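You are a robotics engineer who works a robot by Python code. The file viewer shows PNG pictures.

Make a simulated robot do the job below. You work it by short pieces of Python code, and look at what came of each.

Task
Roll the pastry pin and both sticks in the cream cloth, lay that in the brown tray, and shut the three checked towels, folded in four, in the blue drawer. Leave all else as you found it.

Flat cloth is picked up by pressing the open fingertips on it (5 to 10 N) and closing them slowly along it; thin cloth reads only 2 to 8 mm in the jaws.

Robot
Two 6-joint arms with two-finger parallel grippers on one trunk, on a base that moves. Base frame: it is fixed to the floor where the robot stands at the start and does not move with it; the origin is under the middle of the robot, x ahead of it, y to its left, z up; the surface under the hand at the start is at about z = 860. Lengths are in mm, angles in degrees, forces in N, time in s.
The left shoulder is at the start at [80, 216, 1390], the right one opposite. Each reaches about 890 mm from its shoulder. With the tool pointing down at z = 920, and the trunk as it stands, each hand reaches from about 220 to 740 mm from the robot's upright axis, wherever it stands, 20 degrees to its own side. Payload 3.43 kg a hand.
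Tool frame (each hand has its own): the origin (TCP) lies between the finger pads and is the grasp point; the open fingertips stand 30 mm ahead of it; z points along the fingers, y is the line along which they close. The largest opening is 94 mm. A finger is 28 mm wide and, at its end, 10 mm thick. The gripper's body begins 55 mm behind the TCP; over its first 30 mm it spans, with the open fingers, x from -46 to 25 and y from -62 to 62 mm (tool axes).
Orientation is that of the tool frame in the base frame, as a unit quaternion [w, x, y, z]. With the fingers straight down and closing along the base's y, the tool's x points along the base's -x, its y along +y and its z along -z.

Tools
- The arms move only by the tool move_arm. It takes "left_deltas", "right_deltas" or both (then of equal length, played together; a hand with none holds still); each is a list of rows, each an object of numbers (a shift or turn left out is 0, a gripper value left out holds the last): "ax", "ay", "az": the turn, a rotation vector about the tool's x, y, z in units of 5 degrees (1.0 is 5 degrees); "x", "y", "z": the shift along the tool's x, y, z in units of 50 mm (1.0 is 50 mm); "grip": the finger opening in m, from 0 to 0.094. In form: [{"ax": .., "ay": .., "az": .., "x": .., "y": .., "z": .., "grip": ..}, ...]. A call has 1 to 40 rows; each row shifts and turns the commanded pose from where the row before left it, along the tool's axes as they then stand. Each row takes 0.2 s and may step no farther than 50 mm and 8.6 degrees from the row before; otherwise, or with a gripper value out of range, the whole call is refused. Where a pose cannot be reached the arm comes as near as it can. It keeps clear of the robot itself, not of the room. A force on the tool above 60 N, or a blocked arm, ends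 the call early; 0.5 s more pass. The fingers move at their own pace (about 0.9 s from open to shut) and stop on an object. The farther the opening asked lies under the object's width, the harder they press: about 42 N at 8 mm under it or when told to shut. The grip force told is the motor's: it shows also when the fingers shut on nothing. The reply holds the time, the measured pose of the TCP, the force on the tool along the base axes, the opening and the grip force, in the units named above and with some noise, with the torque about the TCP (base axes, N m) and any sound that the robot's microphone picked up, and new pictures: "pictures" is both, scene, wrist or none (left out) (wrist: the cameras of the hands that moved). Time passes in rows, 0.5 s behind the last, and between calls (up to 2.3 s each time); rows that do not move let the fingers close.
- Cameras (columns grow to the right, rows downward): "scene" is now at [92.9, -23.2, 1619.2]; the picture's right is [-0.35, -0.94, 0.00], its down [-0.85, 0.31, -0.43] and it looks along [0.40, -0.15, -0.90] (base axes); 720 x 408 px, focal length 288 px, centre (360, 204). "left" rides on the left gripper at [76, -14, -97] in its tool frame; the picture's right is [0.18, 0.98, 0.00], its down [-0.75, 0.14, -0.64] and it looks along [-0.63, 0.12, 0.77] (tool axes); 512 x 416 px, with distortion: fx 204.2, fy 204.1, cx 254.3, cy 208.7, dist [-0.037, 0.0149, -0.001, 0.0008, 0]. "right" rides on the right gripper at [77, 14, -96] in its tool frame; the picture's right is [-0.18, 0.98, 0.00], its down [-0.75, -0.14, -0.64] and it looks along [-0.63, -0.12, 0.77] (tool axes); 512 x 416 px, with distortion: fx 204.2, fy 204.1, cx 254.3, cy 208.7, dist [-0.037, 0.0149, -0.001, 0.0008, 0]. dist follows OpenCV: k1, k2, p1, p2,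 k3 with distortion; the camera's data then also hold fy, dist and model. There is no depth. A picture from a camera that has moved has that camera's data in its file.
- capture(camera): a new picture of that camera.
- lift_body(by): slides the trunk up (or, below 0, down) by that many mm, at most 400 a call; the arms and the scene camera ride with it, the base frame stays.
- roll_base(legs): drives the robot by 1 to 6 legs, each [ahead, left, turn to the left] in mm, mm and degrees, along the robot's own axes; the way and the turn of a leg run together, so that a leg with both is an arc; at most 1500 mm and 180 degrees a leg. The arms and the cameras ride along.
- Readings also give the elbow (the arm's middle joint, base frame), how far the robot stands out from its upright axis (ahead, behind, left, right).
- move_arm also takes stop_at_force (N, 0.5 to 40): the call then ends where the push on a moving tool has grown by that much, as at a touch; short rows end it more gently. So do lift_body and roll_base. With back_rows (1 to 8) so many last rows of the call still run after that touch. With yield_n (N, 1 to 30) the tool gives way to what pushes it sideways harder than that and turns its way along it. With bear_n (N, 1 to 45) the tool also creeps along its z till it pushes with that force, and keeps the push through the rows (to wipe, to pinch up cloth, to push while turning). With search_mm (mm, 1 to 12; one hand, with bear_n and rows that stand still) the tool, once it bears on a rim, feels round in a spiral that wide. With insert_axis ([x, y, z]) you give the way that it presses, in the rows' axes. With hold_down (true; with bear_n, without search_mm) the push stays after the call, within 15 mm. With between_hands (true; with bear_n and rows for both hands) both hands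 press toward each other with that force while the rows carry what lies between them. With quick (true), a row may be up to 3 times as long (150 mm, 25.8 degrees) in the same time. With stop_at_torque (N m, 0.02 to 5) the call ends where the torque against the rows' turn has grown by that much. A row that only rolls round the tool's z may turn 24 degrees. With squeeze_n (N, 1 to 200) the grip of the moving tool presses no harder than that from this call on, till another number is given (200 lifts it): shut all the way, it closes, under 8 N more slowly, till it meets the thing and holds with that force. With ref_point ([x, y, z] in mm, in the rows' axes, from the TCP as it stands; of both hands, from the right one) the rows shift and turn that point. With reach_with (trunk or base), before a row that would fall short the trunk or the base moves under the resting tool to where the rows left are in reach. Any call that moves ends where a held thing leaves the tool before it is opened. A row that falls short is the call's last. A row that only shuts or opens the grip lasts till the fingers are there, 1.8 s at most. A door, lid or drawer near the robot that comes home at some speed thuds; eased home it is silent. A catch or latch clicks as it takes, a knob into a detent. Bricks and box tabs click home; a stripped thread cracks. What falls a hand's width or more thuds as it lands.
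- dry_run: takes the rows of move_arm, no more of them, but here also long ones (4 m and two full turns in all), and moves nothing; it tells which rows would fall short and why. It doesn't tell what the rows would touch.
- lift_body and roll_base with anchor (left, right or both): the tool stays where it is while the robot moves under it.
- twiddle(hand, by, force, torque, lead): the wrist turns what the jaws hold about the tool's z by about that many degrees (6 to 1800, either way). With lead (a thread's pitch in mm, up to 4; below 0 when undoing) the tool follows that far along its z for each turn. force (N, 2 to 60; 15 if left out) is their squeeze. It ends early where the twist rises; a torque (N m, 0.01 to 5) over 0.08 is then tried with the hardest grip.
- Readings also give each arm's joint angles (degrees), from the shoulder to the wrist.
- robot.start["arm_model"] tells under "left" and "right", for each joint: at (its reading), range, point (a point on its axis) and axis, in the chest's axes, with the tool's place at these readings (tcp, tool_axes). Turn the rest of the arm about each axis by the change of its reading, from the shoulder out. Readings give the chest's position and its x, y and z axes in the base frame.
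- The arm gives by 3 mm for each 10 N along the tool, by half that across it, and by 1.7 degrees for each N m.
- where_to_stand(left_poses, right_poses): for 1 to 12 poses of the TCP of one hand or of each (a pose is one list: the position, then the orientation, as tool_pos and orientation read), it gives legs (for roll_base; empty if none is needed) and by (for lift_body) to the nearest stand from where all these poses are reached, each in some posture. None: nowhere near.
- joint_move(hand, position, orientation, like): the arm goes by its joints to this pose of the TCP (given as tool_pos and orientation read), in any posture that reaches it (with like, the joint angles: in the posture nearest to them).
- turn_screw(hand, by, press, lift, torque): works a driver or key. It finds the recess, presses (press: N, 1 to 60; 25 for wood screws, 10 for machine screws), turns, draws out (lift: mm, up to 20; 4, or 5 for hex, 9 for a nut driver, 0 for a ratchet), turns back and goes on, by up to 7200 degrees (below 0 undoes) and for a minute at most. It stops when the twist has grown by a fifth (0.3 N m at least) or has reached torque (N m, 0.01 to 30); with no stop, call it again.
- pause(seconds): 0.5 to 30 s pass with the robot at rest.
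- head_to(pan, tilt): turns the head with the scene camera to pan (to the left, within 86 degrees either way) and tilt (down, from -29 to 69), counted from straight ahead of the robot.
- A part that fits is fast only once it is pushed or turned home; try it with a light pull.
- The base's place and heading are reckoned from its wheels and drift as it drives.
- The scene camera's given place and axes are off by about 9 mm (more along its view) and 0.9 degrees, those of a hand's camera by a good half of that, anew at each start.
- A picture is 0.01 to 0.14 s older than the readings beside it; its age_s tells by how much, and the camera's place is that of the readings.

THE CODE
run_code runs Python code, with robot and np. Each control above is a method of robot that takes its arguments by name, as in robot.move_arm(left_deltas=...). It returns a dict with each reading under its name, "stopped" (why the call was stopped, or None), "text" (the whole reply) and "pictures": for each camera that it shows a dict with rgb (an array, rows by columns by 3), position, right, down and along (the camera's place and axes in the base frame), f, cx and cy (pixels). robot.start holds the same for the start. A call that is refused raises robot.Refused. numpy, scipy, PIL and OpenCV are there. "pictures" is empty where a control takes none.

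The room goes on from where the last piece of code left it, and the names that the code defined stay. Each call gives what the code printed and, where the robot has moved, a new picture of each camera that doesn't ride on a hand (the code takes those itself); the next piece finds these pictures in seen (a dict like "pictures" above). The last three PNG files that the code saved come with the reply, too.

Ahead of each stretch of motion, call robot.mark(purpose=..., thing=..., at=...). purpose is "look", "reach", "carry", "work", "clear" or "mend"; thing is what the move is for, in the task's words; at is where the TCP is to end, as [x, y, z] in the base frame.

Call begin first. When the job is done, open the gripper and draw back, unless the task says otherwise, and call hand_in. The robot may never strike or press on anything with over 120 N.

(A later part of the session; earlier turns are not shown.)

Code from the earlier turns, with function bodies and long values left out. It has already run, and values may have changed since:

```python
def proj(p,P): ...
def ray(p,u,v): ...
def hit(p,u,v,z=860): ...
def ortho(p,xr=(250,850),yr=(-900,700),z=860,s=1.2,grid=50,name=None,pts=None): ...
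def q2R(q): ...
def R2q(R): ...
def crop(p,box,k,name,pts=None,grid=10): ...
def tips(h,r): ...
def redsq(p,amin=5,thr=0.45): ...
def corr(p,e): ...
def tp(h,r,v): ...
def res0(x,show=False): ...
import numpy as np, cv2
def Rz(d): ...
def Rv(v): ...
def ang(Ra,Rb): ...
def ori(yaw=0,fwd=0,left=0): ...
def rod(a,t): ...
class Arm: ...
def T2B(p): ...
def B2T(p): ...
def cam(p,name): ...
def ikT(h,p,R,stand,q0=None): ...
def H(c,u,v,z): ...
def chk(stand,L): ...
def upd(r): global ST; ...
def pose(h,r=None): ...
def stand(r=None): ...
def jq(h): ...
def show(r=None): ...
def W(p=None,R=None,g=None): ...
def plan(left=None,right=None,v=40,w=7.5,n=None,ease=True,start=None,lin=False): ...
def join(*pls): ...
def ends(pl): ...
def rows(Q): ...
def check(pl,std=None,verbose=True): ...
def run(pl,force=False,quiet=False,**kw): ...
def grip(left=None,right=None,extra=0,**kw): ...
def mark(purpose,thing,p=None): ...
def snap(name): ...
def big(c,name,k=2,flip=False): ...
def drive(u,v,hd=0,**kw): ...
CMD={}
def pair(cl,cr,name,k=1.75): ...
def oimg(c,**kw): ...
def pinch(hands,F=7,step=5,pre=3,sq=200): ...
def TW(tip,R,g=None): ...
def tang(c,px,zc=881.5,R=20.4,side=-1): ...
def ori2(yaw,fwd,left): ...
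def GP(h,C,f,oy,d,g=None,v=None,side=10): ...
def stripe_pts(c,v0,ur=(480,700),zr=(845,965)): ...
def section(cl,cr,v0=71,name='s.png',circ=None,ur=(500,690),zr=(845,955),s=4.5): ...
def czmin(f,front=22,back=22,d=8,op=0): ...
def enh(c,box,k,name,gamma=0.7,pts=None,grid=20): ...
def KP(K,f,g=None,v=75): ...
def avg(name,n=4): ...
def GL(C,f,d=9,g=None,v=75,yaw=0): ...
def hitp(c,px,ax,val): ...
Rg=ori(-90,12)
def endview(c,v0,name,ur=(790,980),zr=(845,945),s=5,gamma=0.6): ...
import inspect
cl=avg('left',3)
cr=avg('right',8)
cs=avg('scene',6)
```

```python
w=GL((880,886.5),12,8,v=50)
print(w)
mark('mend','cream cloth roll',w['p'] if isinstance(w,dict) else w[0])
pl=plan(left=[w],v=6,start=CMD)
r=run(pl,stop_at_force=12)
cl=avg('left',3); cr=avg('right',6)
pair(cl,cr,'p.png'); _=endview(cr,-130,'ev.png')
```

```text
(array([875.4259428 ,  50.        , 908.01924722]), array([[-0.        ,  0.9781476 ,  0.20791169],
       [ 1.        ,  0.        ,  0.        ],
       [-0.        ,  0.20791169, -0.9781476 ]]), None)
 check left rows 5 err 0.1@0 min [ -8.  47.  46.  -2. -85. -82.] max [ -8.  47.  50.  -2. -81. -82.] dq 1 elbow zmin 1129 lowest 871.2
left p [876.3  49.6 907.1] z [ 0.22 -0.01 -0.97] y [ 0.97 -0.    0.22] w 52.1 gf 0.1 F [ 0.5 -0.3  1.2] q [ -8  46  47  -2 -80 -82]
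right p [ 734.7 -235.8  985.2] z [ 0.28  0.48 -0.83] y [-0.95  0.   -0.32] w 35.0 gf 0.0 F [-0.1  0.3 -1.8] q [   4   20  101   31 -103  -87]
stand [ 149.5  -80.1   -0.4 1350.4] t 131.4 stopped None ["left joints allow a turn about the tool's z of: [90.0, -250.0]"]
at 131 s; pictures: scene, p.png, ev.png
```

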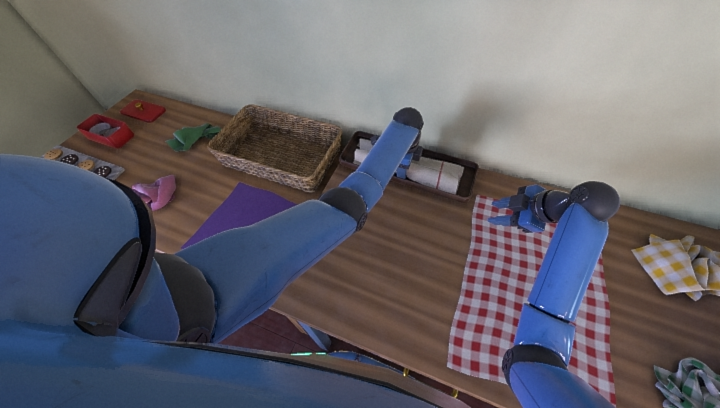

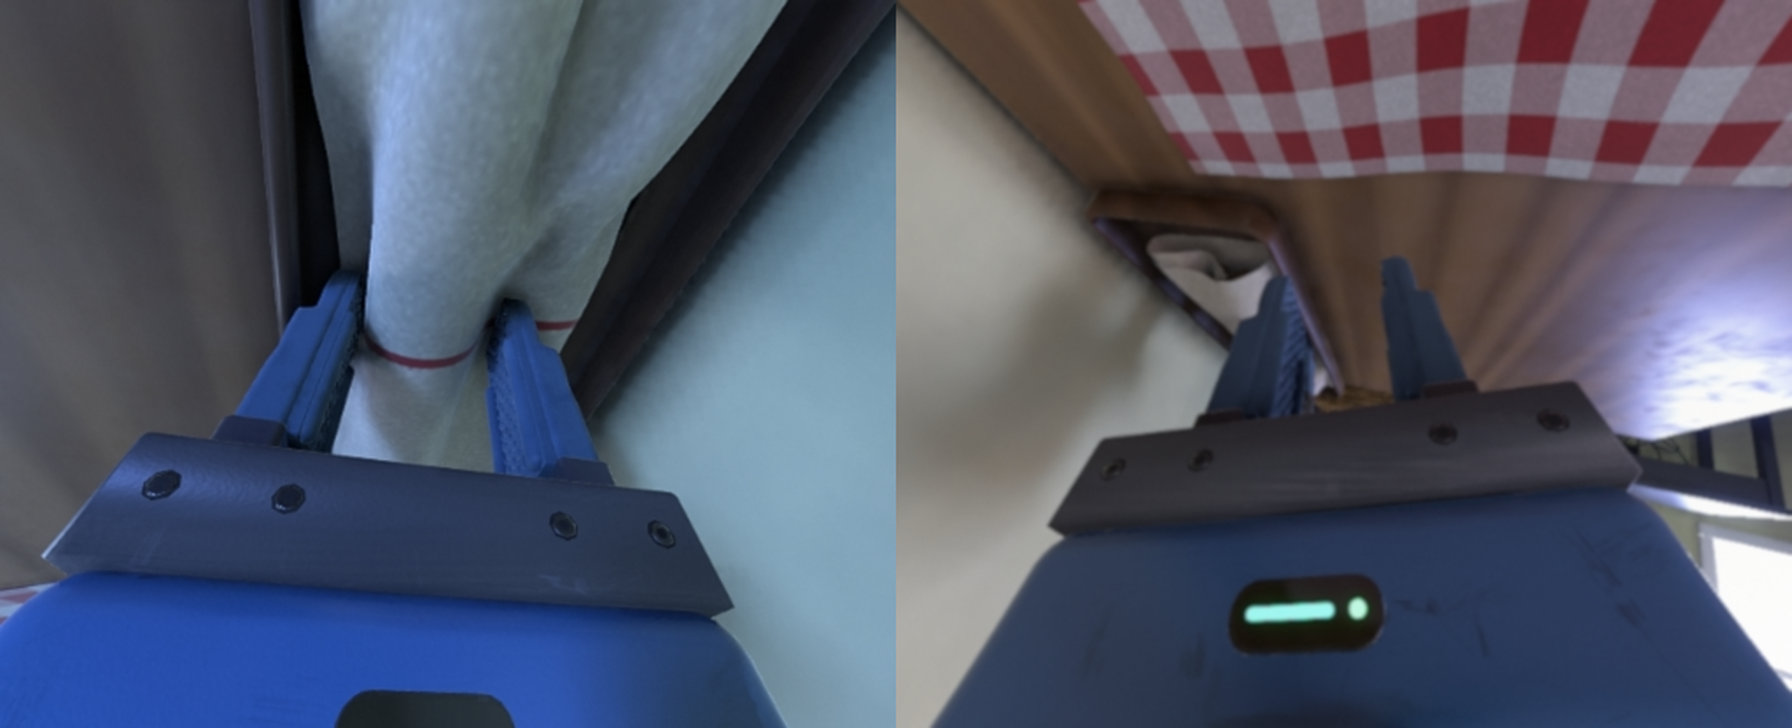

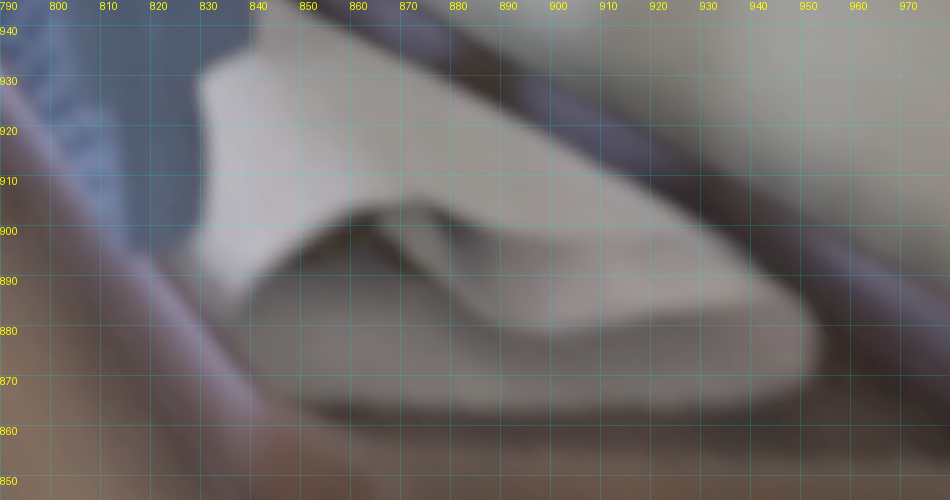

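```python
r=grip(left=0,squeeze_n=28)
show()
cl=avg('left',3); cr=avg('right',6)
pair(cl,cr,'p.png'); _=endview(cr,-130,'ev.png')
```

```text
left p [876.3  49.6 906.8] z [ 0.22 -0.   -0.98] y [ 0.98 -0.    0.22] w 41.3 gf 25.9 F [-0.3 -0.4 -0.1] q [ -8  46  47  -2 -81 -82]
right p [ 734.8 -235.8  985.3] z [ 0.28  0.48 -0.83] y [-0.95  0.   -0.32] w 35.0 gf 0.1 F [ 0.1  0.4 -1.9] q [   4   20  101   31 -103  -87]
stand [ 149.6  -80.    -0.3 1350.4] t 132.8 stopped None ["left joints allow a turn about the tool's z of: [90.0, -250.0]"]
left p [876.3  49.6 906.8] z [ 0.22 -0.   -0.98] y [ 0.98 -0.    0.22] w 41.3 gf 25.9 F [-0.3 -0.4 -0.1] q [ -8  46  47  -2 -81 -82]
right p [ 734.8 -235.8  985.3] z [ 0.28  0.48 -0.83] y [-0.95  0.   -0.32] w 35.0 gf 0.1 F [ 0.1  0.4 -1.9] q [   4   20  101   31 -103  -87]
stand [ 149.6  -80.    -0.3 1350.4] t 132.8 stopped None ["left joints allow a turn about the tool's z of: [90.0, -250.0]"]
at 133 s; pictures: scene, p.png, ev.png
```

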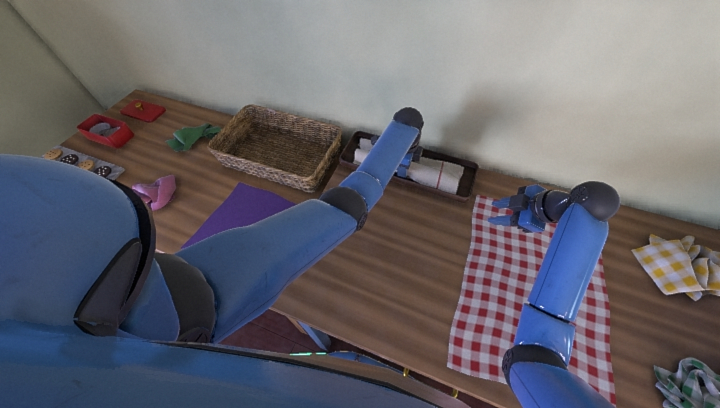

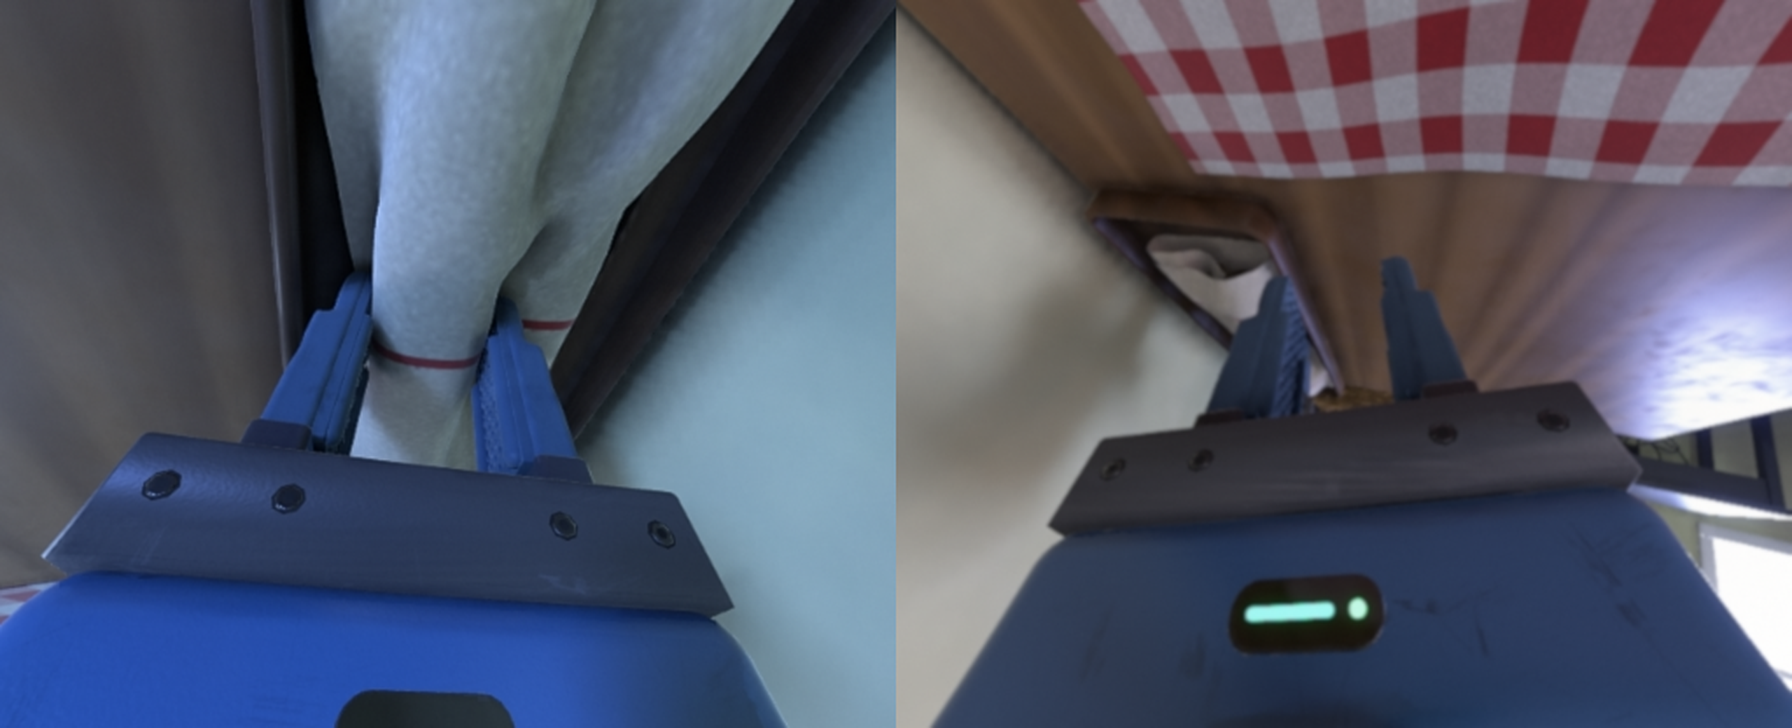

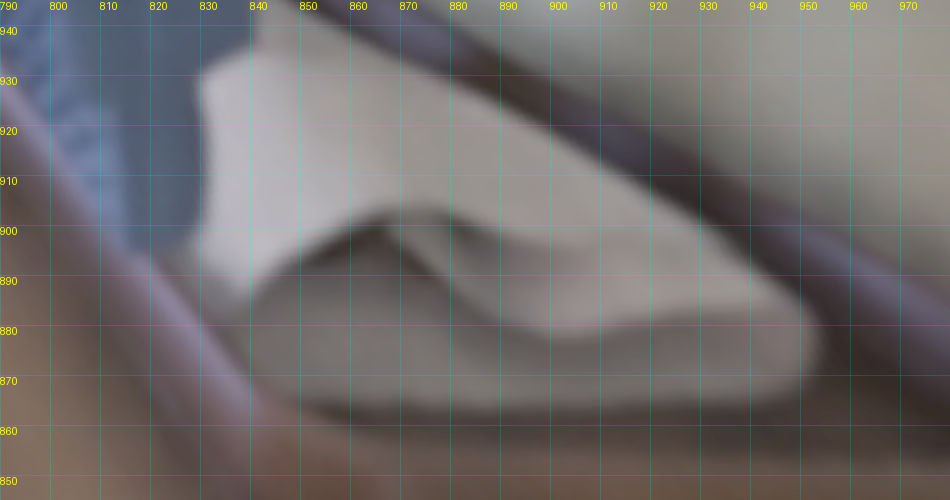

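```python
w=GL((888,950),14,8,v=50)
mark('mend','cream cloth roll',w[0])
pl=plan(left=[w],v=12,start=CMD)
r=run(pl)
cl=avg('left',3); cr=avg('right',6)
pair(cl,cr,'p.png'); _=endview(cr,-130,'ev.png',zr=(845,990))
```

```text
check left rows 7 err 0.2@3 min [ -8.  46.  46.  -2. -90. -82.] max [ -8.  47.  56.  -2. -81. -82.] dq 2 elbow zmin 1128 lowest 876.6
left p [883.1  50.4 971.1] z [ 0.26 -0.01 -0.97] y [ 0.97 -0.    0.26] w 41.3 gf 25.0 F [-1.6 -0.3 -5.7] q [ -8  46  58  -2 -90 -82]
right p [ 735.  -235.8  985.1] z [ 0.28  0.48 -0.83] y [-0.95  0.   -0.32] w 35.0 gf 0.0 F [ 0.1  0.4 -1.7] q [   4   20  101   31 -103  -87]
stand [ 150.   -80.1   -0.4 1350.4] t 134.6 stopped None ["left joints allow a turn about the tool's z of: [90.0, -250.0]"]
at 135 s; pictures: scene, p.png, ev.png
```

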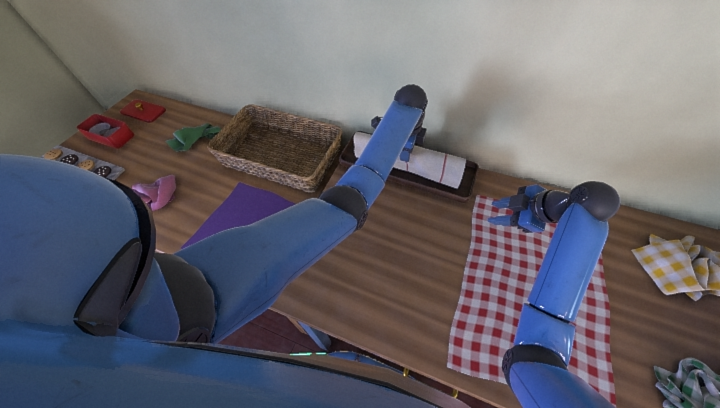

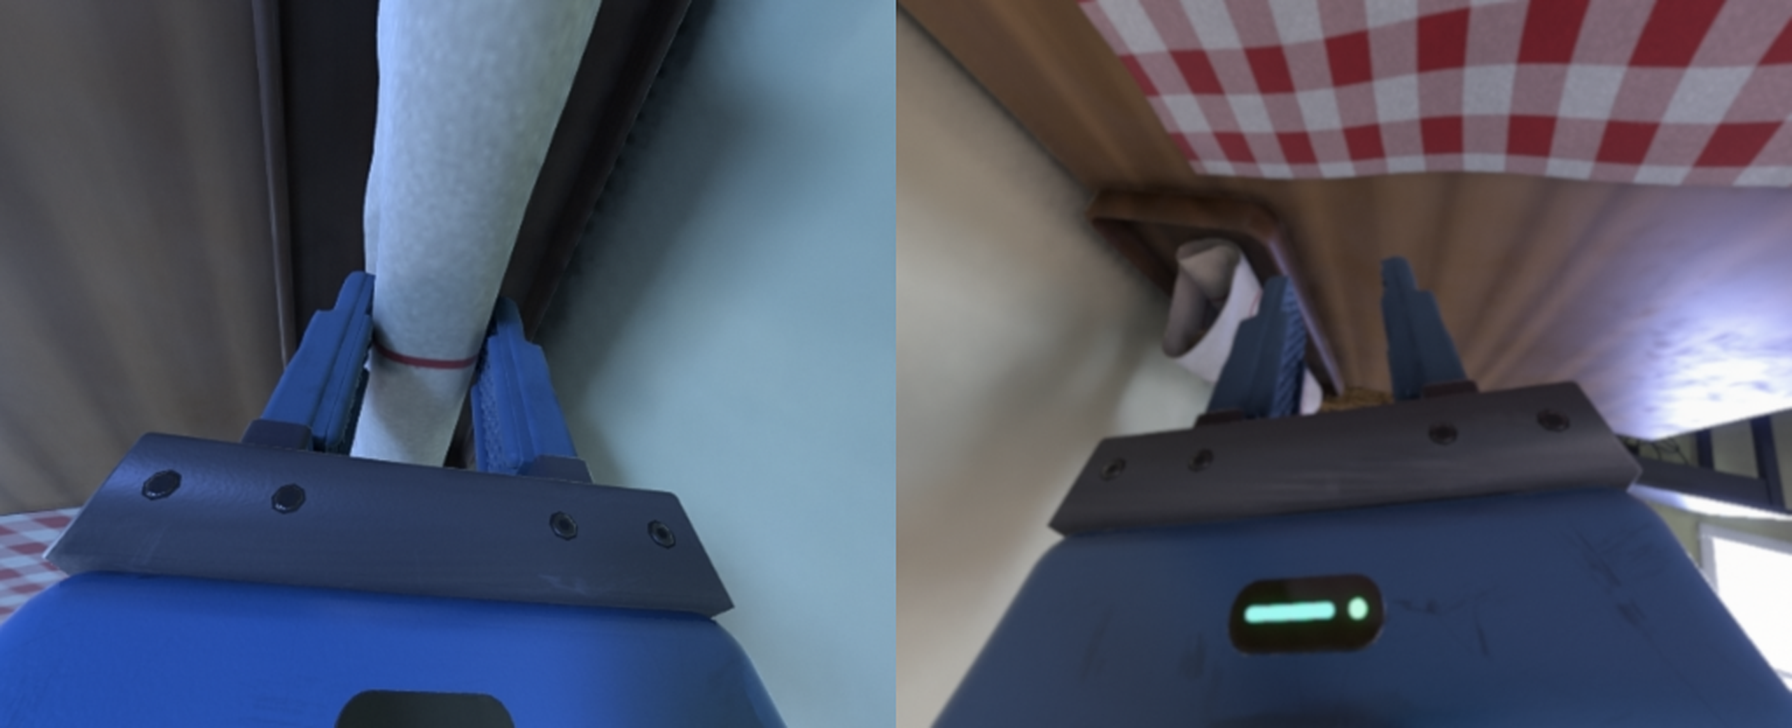

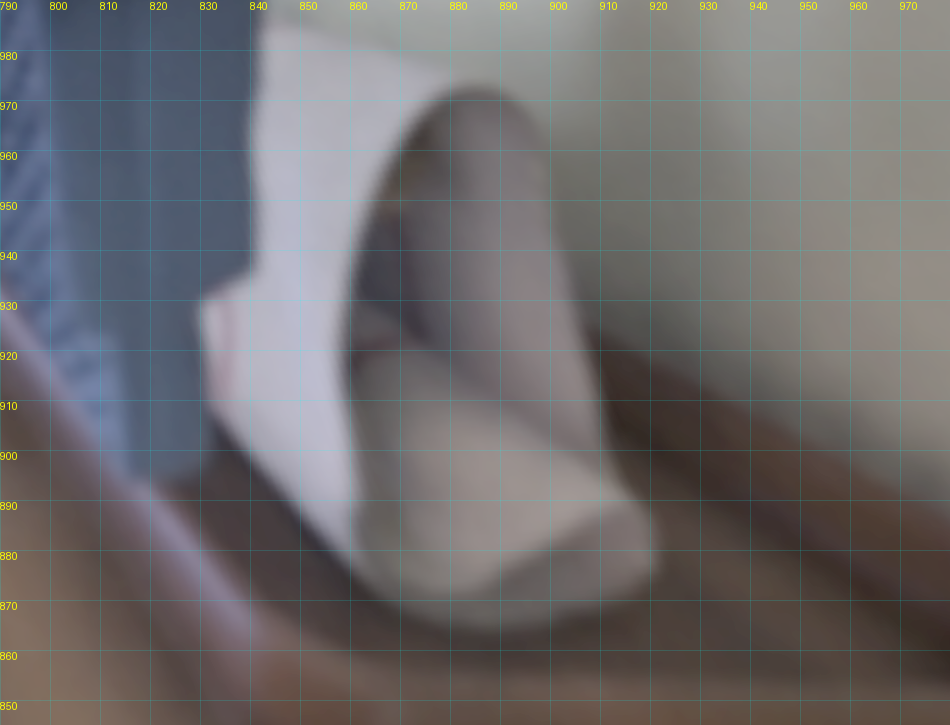

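```python
cr=avg('right',12); cs=avg('scene',6); cl=avg('left',6)
_=enh(cr,(140,120,240,230),9,'er.png',gamma=0.6)
_=enh(cs,(330,100,490,215),8,'es.png')
_=enh(cl,(130,0,400,280),4,'el.png')
```

```text
at 135 s; pictures: er.png, es.png, el.png
```

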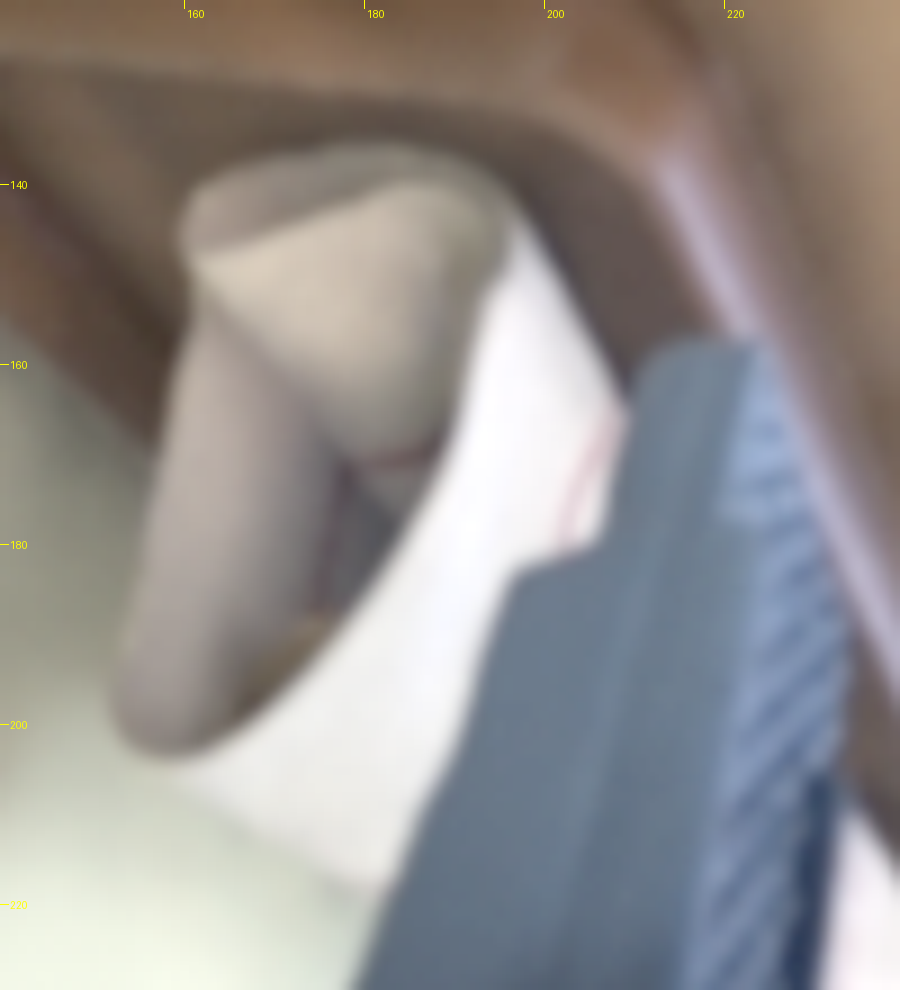

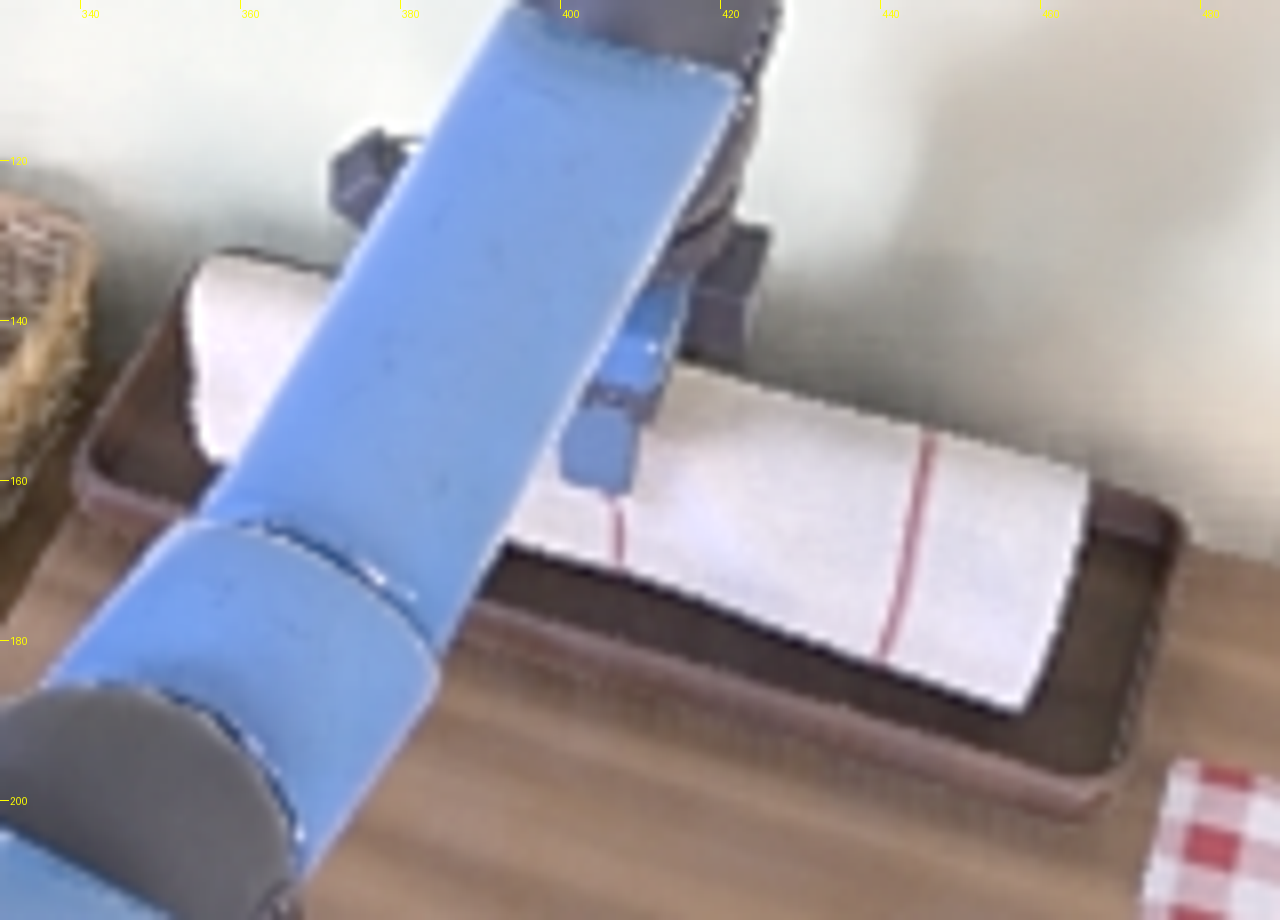

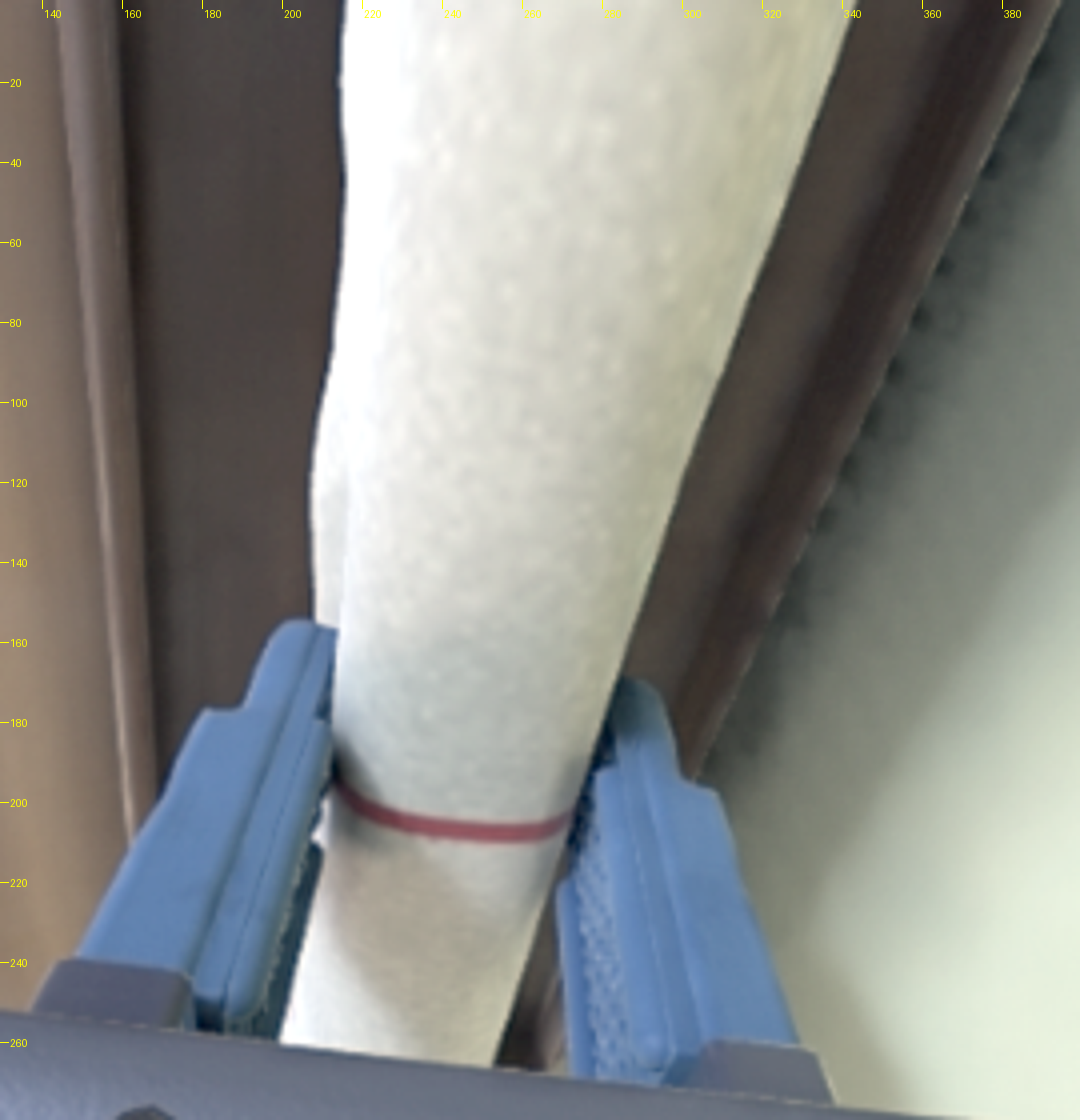

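```python
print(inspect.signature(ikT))
r0=ikT('left',*GL((888,950),14,8,v=50)[:2],stand(),jq('left')); print(r0)
print(stand())
print(hitp(cr,(183,170),1,-70), hitp(cr,(176,186),1,-70))
```

```text
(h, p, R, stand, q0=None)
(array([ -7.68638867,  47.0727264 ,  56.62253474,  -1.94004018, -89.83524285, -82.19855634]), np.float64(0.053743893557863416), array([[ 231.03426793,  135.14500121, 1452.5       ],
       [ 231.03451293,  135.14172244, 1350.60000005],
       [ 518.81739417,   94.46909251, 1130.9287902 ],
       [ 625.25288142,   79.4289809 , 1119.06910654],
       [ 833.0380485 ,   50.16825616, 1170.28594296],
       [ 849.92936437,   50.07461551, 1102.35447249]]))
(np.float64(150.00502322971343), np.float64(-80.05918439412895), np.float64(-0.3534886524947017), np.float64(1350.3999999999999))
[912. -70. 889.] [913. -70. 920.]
at 135 s; pictures: none, as the robot has not moved
```

```python
def okpose(h,p,R,st,q0=None):
    q,e,pts=ikT(h,np.array(p,float),R,st,q0 if q0 is not None else jq(h))
    return e<1.5
st=stand()
for tz in [1350,1250,1450]:
    s2=(st[0],st[1],st[2],tz)
    print('trunk',tz)
    for C in [(860,990),(820,1030),(780,1070),(740,1100),(700,1100),(700,1040),(780,1000),(860,930),(865,886)]:
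        ok=[f for f in range(-10,80,5) if okpose('left',*GL(C,f,8,v=50)[:2],s2)]
        print(C, (ok[0],ok[-1]) if ok else None)
```

```text
trunk 1350
(860, 990) (-5, 75)
(820, 1030) (10, 75)
(780, 1070) (25, 75)
(740, 1100) (35, 75)
(700, 1100) (40, 75)
(700, 1040) (30, 75)
(780, 1000) (10, 75)
(860, 930) (-5, 75)
(865, 886) (0, 75)
trunk 1250
(860, 990) (-10, 75)
(820, 1030) (30, 75)
(780, 1070) (40, 75)
(740, 1100) (50, 75)
(700, 1100) (55, 75)
(700, 1040) (45, 75)
(780, 1000) (30, 75)
(860, 930) (-10, 75)
(865, 886) (-5, 75)
trunk 1450
(860, 990) (0, 75)
(820, 1030) (-10, 75)
(780, 1070) (5, 75)
(740, 1100) (20, 75)
(700, 1100) (20, 75)
(700, 1040) (10, 75)
(780, 1000) (-10, 75)
(860, 930) (5, 75)
(865, 886) (15, 75)
at 135 s; pictures: none, as the robot has not moved
```

```python
w=GL((835,1015),18,8,v=50)
mark('mend','cream cloth',w[0])
pl=plan(left=[w],v=14,start=CMD)
r=run(pl)
cl=avg('left',3); cr=avg('right',8); cs=avg('scene',4)
pair(cl,cr,'p.png'); _=endview(cr,-130,'ev.png',ur=(780,980),zr=(845,1050),s=4)
_=enh(cs,(330,100,490,235),7,'es.png')
```

```text
check left rows 8 err 0.1@1 min [  -9.   38.   57.   -3. -105.  -82.] max [ -8.  47.  85.  -2. -90. -82.] dq 5 elbow zmin 1089 lowest 939.8
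left p [ 827.1   51.1 1034.6] z [ 0.33 -0.   -0.95] y [0.95 0.   0.33] w 41.3 gf 25.2 F [ 4.  -0.7 -3.8] q [  -9   38   86   -3 -104  -82]
right p [ 735.1 -235.8  985. ] z [ 0.28  0.48 -0.83] y [-0.95  0.   -0.32] w 35.0 gf 0.1 F [ 0.   0.3 -1.9] q [   4   20  101   31 -103  -87]
stand [ 150.1  -80.1   -0.3 1350.4] t 136.8 stopped None ["left joints allow a turn about the tool's z of: [90.0, -250.0]"]
at 137 s; pictures: scene, p.png, ev.png, es.png
```

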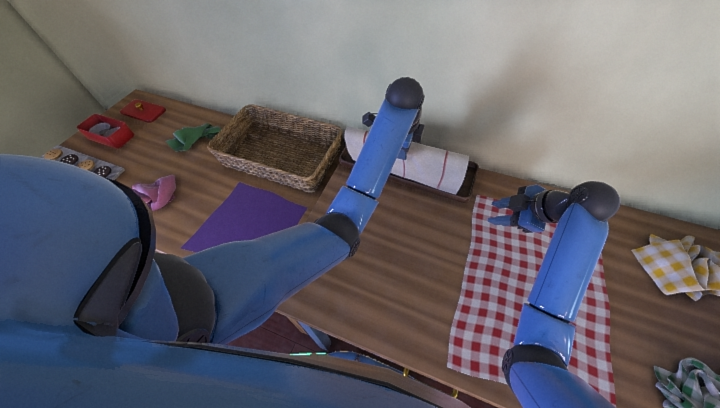

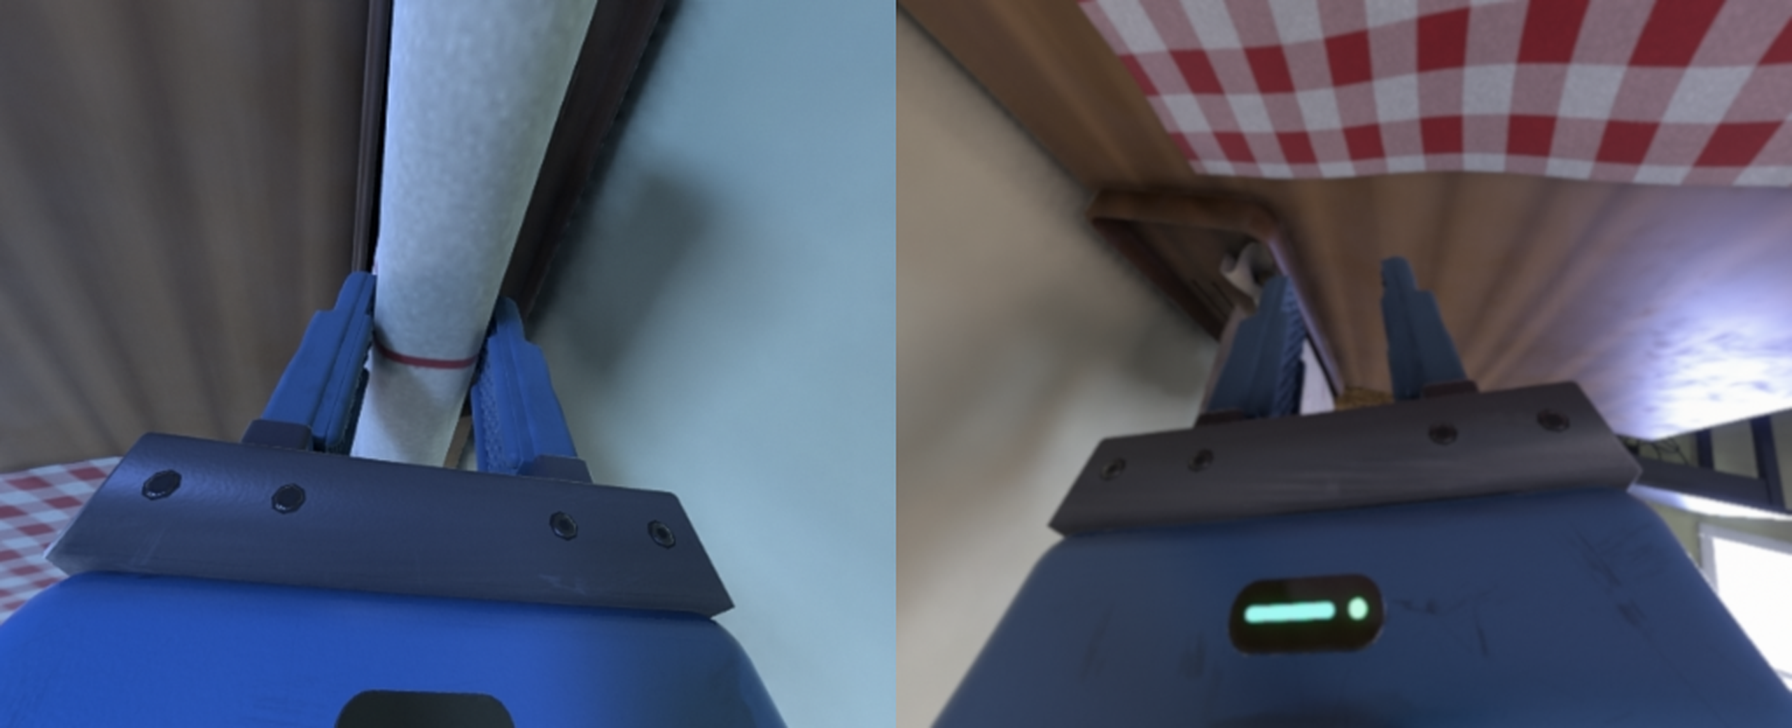

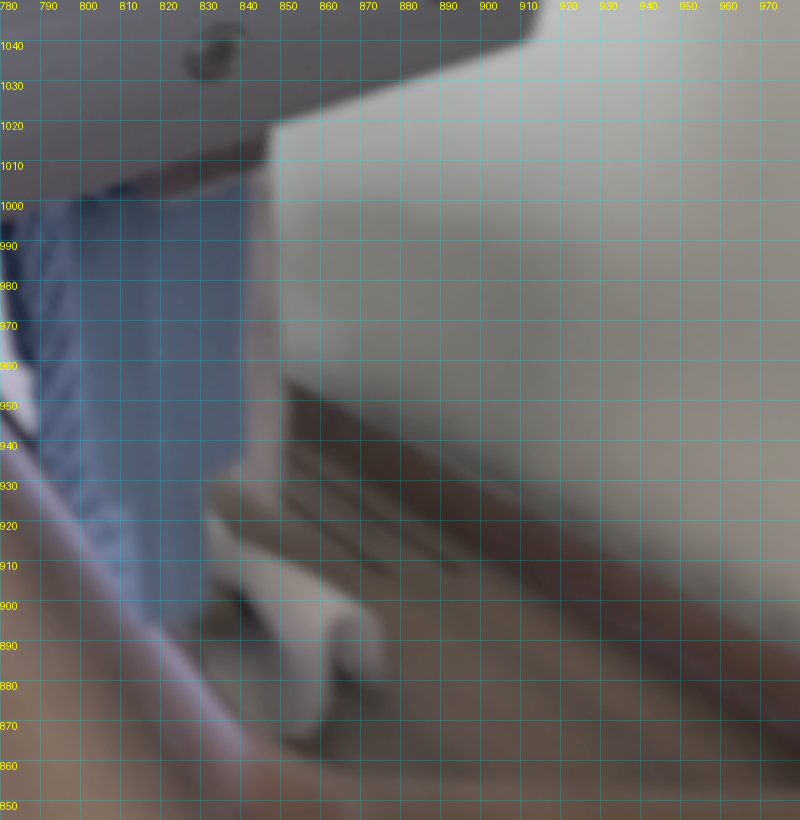

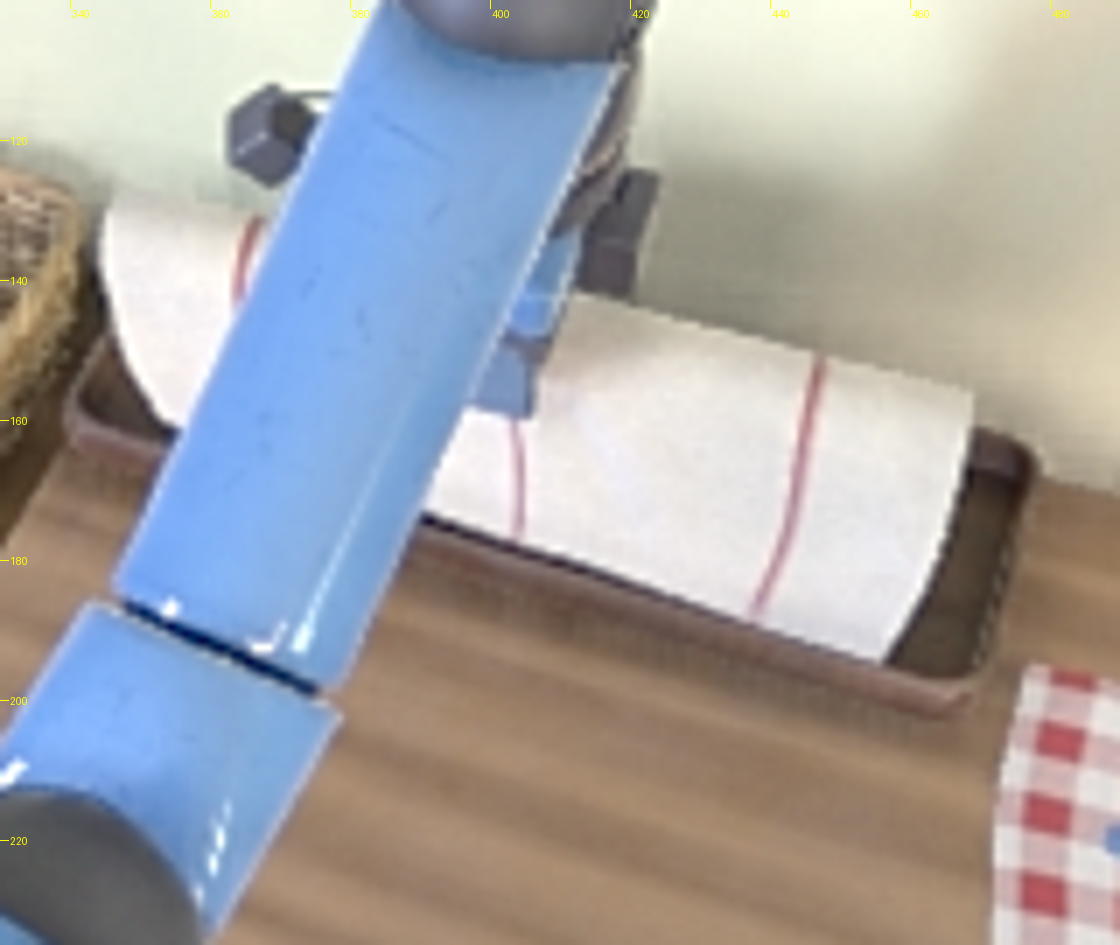

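```python
cr=avg('right',12)
_=enh(cr,(140,120,240,220),10,'er.png',gamma=0.55)
print(cr['position'])
```

```text
[ 704.21802511 -347.59616478 1031.73125875]
at 138 s; pictures: er.png
```

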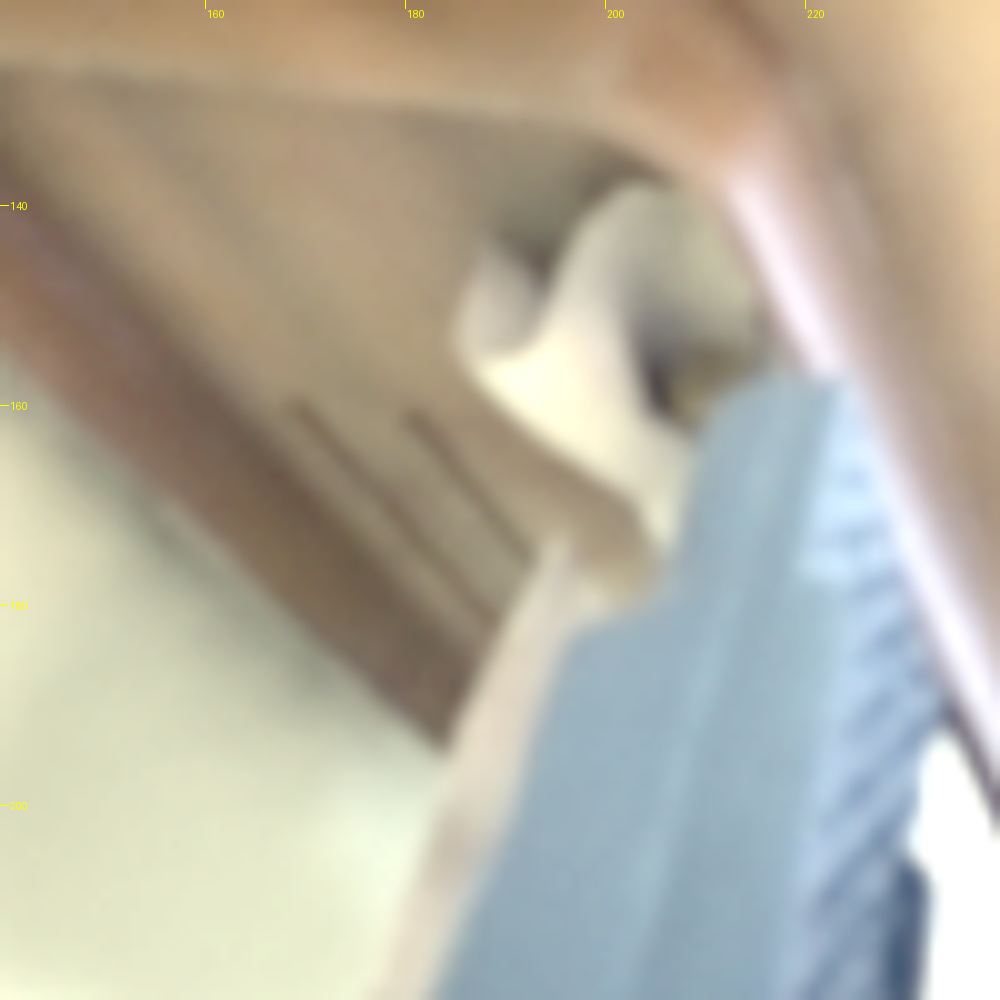

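```python
for px in [(208,159),(213,157),(206,156),(206,161)]:
    print(px, hitp(cr,px,1,-83))
for px in [(169,160),(180,161),(188,181),(192,175)]:
    print(px, hit(cr,*px,864), hit(cr,*px,878))
print(hitp(cr,(195,174),1,-130))
```

```text
(208, 159) [866. -83. 870.]
(213, 157) [858. -83. 865.]
(206, 156) [871. -83. 865.]
(206, 161) [868. -83. 874.]
(169, 160) [960.79761814 -54.41354651 864.        ] [939.38172745 -78.88457646 878.        ]
(180, 161) [936.23938418 -55.54679627 864.        ] [916.87329195 -79.92323743 878.        ]
(188, 181) [963.12122488  28.83172146 864.        ] [941.51139005  -2.58752888 878.        ]
(192, 175) [936.46645636  -4.30926269 864.        ] [917.08141113 -32.96233944 878.        ]
[ 848. -130.  923.]
at 138 s; pictures: none, as the robot has not moved
```

```python
w=GL((872,1062),22,8,v=50)
pl=plan(left=[GL((860,1030),20,8,v=50),w],v=12,start=CMD)
mark('mend','cream cloth',w[0])
r=run(pl)
cl=avg('left',3); cr=avg('right',10); cs=avg('scene',4)
_=enh(cr,(120,110,260,230),8,'er.png',gamma=0.55)
_=enh(cs,(330,80,490,235),6,'es.png')
big(cl,'l.png')
```

```text
check left rows 7 err 0.1@2 min [  -9.   38.   80.   -3. -105.  -83.] max [  -8.   45.   85.   -3. -102.  -82.] dq 2 elbow zmin 1089 lowest 1004.3
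left p [ 861.4   50.2 1081.5] z [ 0.39 -0.   -0.92] y [ 0.92 -0.    0.39] w 41.3 gf 24.9 F [ 1.  -0.1 -3.2] q [  -8   44   82   -3 -103  -83]
right p [ 735.  -235.8  985. ] z [ 0.28  0.48 -0.83] y [-0.95  0.   -0.32] w 35.0 gf 0.0 F [-0.1  0.3 -2. ] q [   4   20  101   31 -103  -87]
stand [ 150.   -80.1   -0.3 1350.4] t 139.3 stopped None ["left joints allow a turn about the tool's z of: [90.0, -250.0]"]
at 140 s; pictures: scene, er.png, es.png, l.png
```

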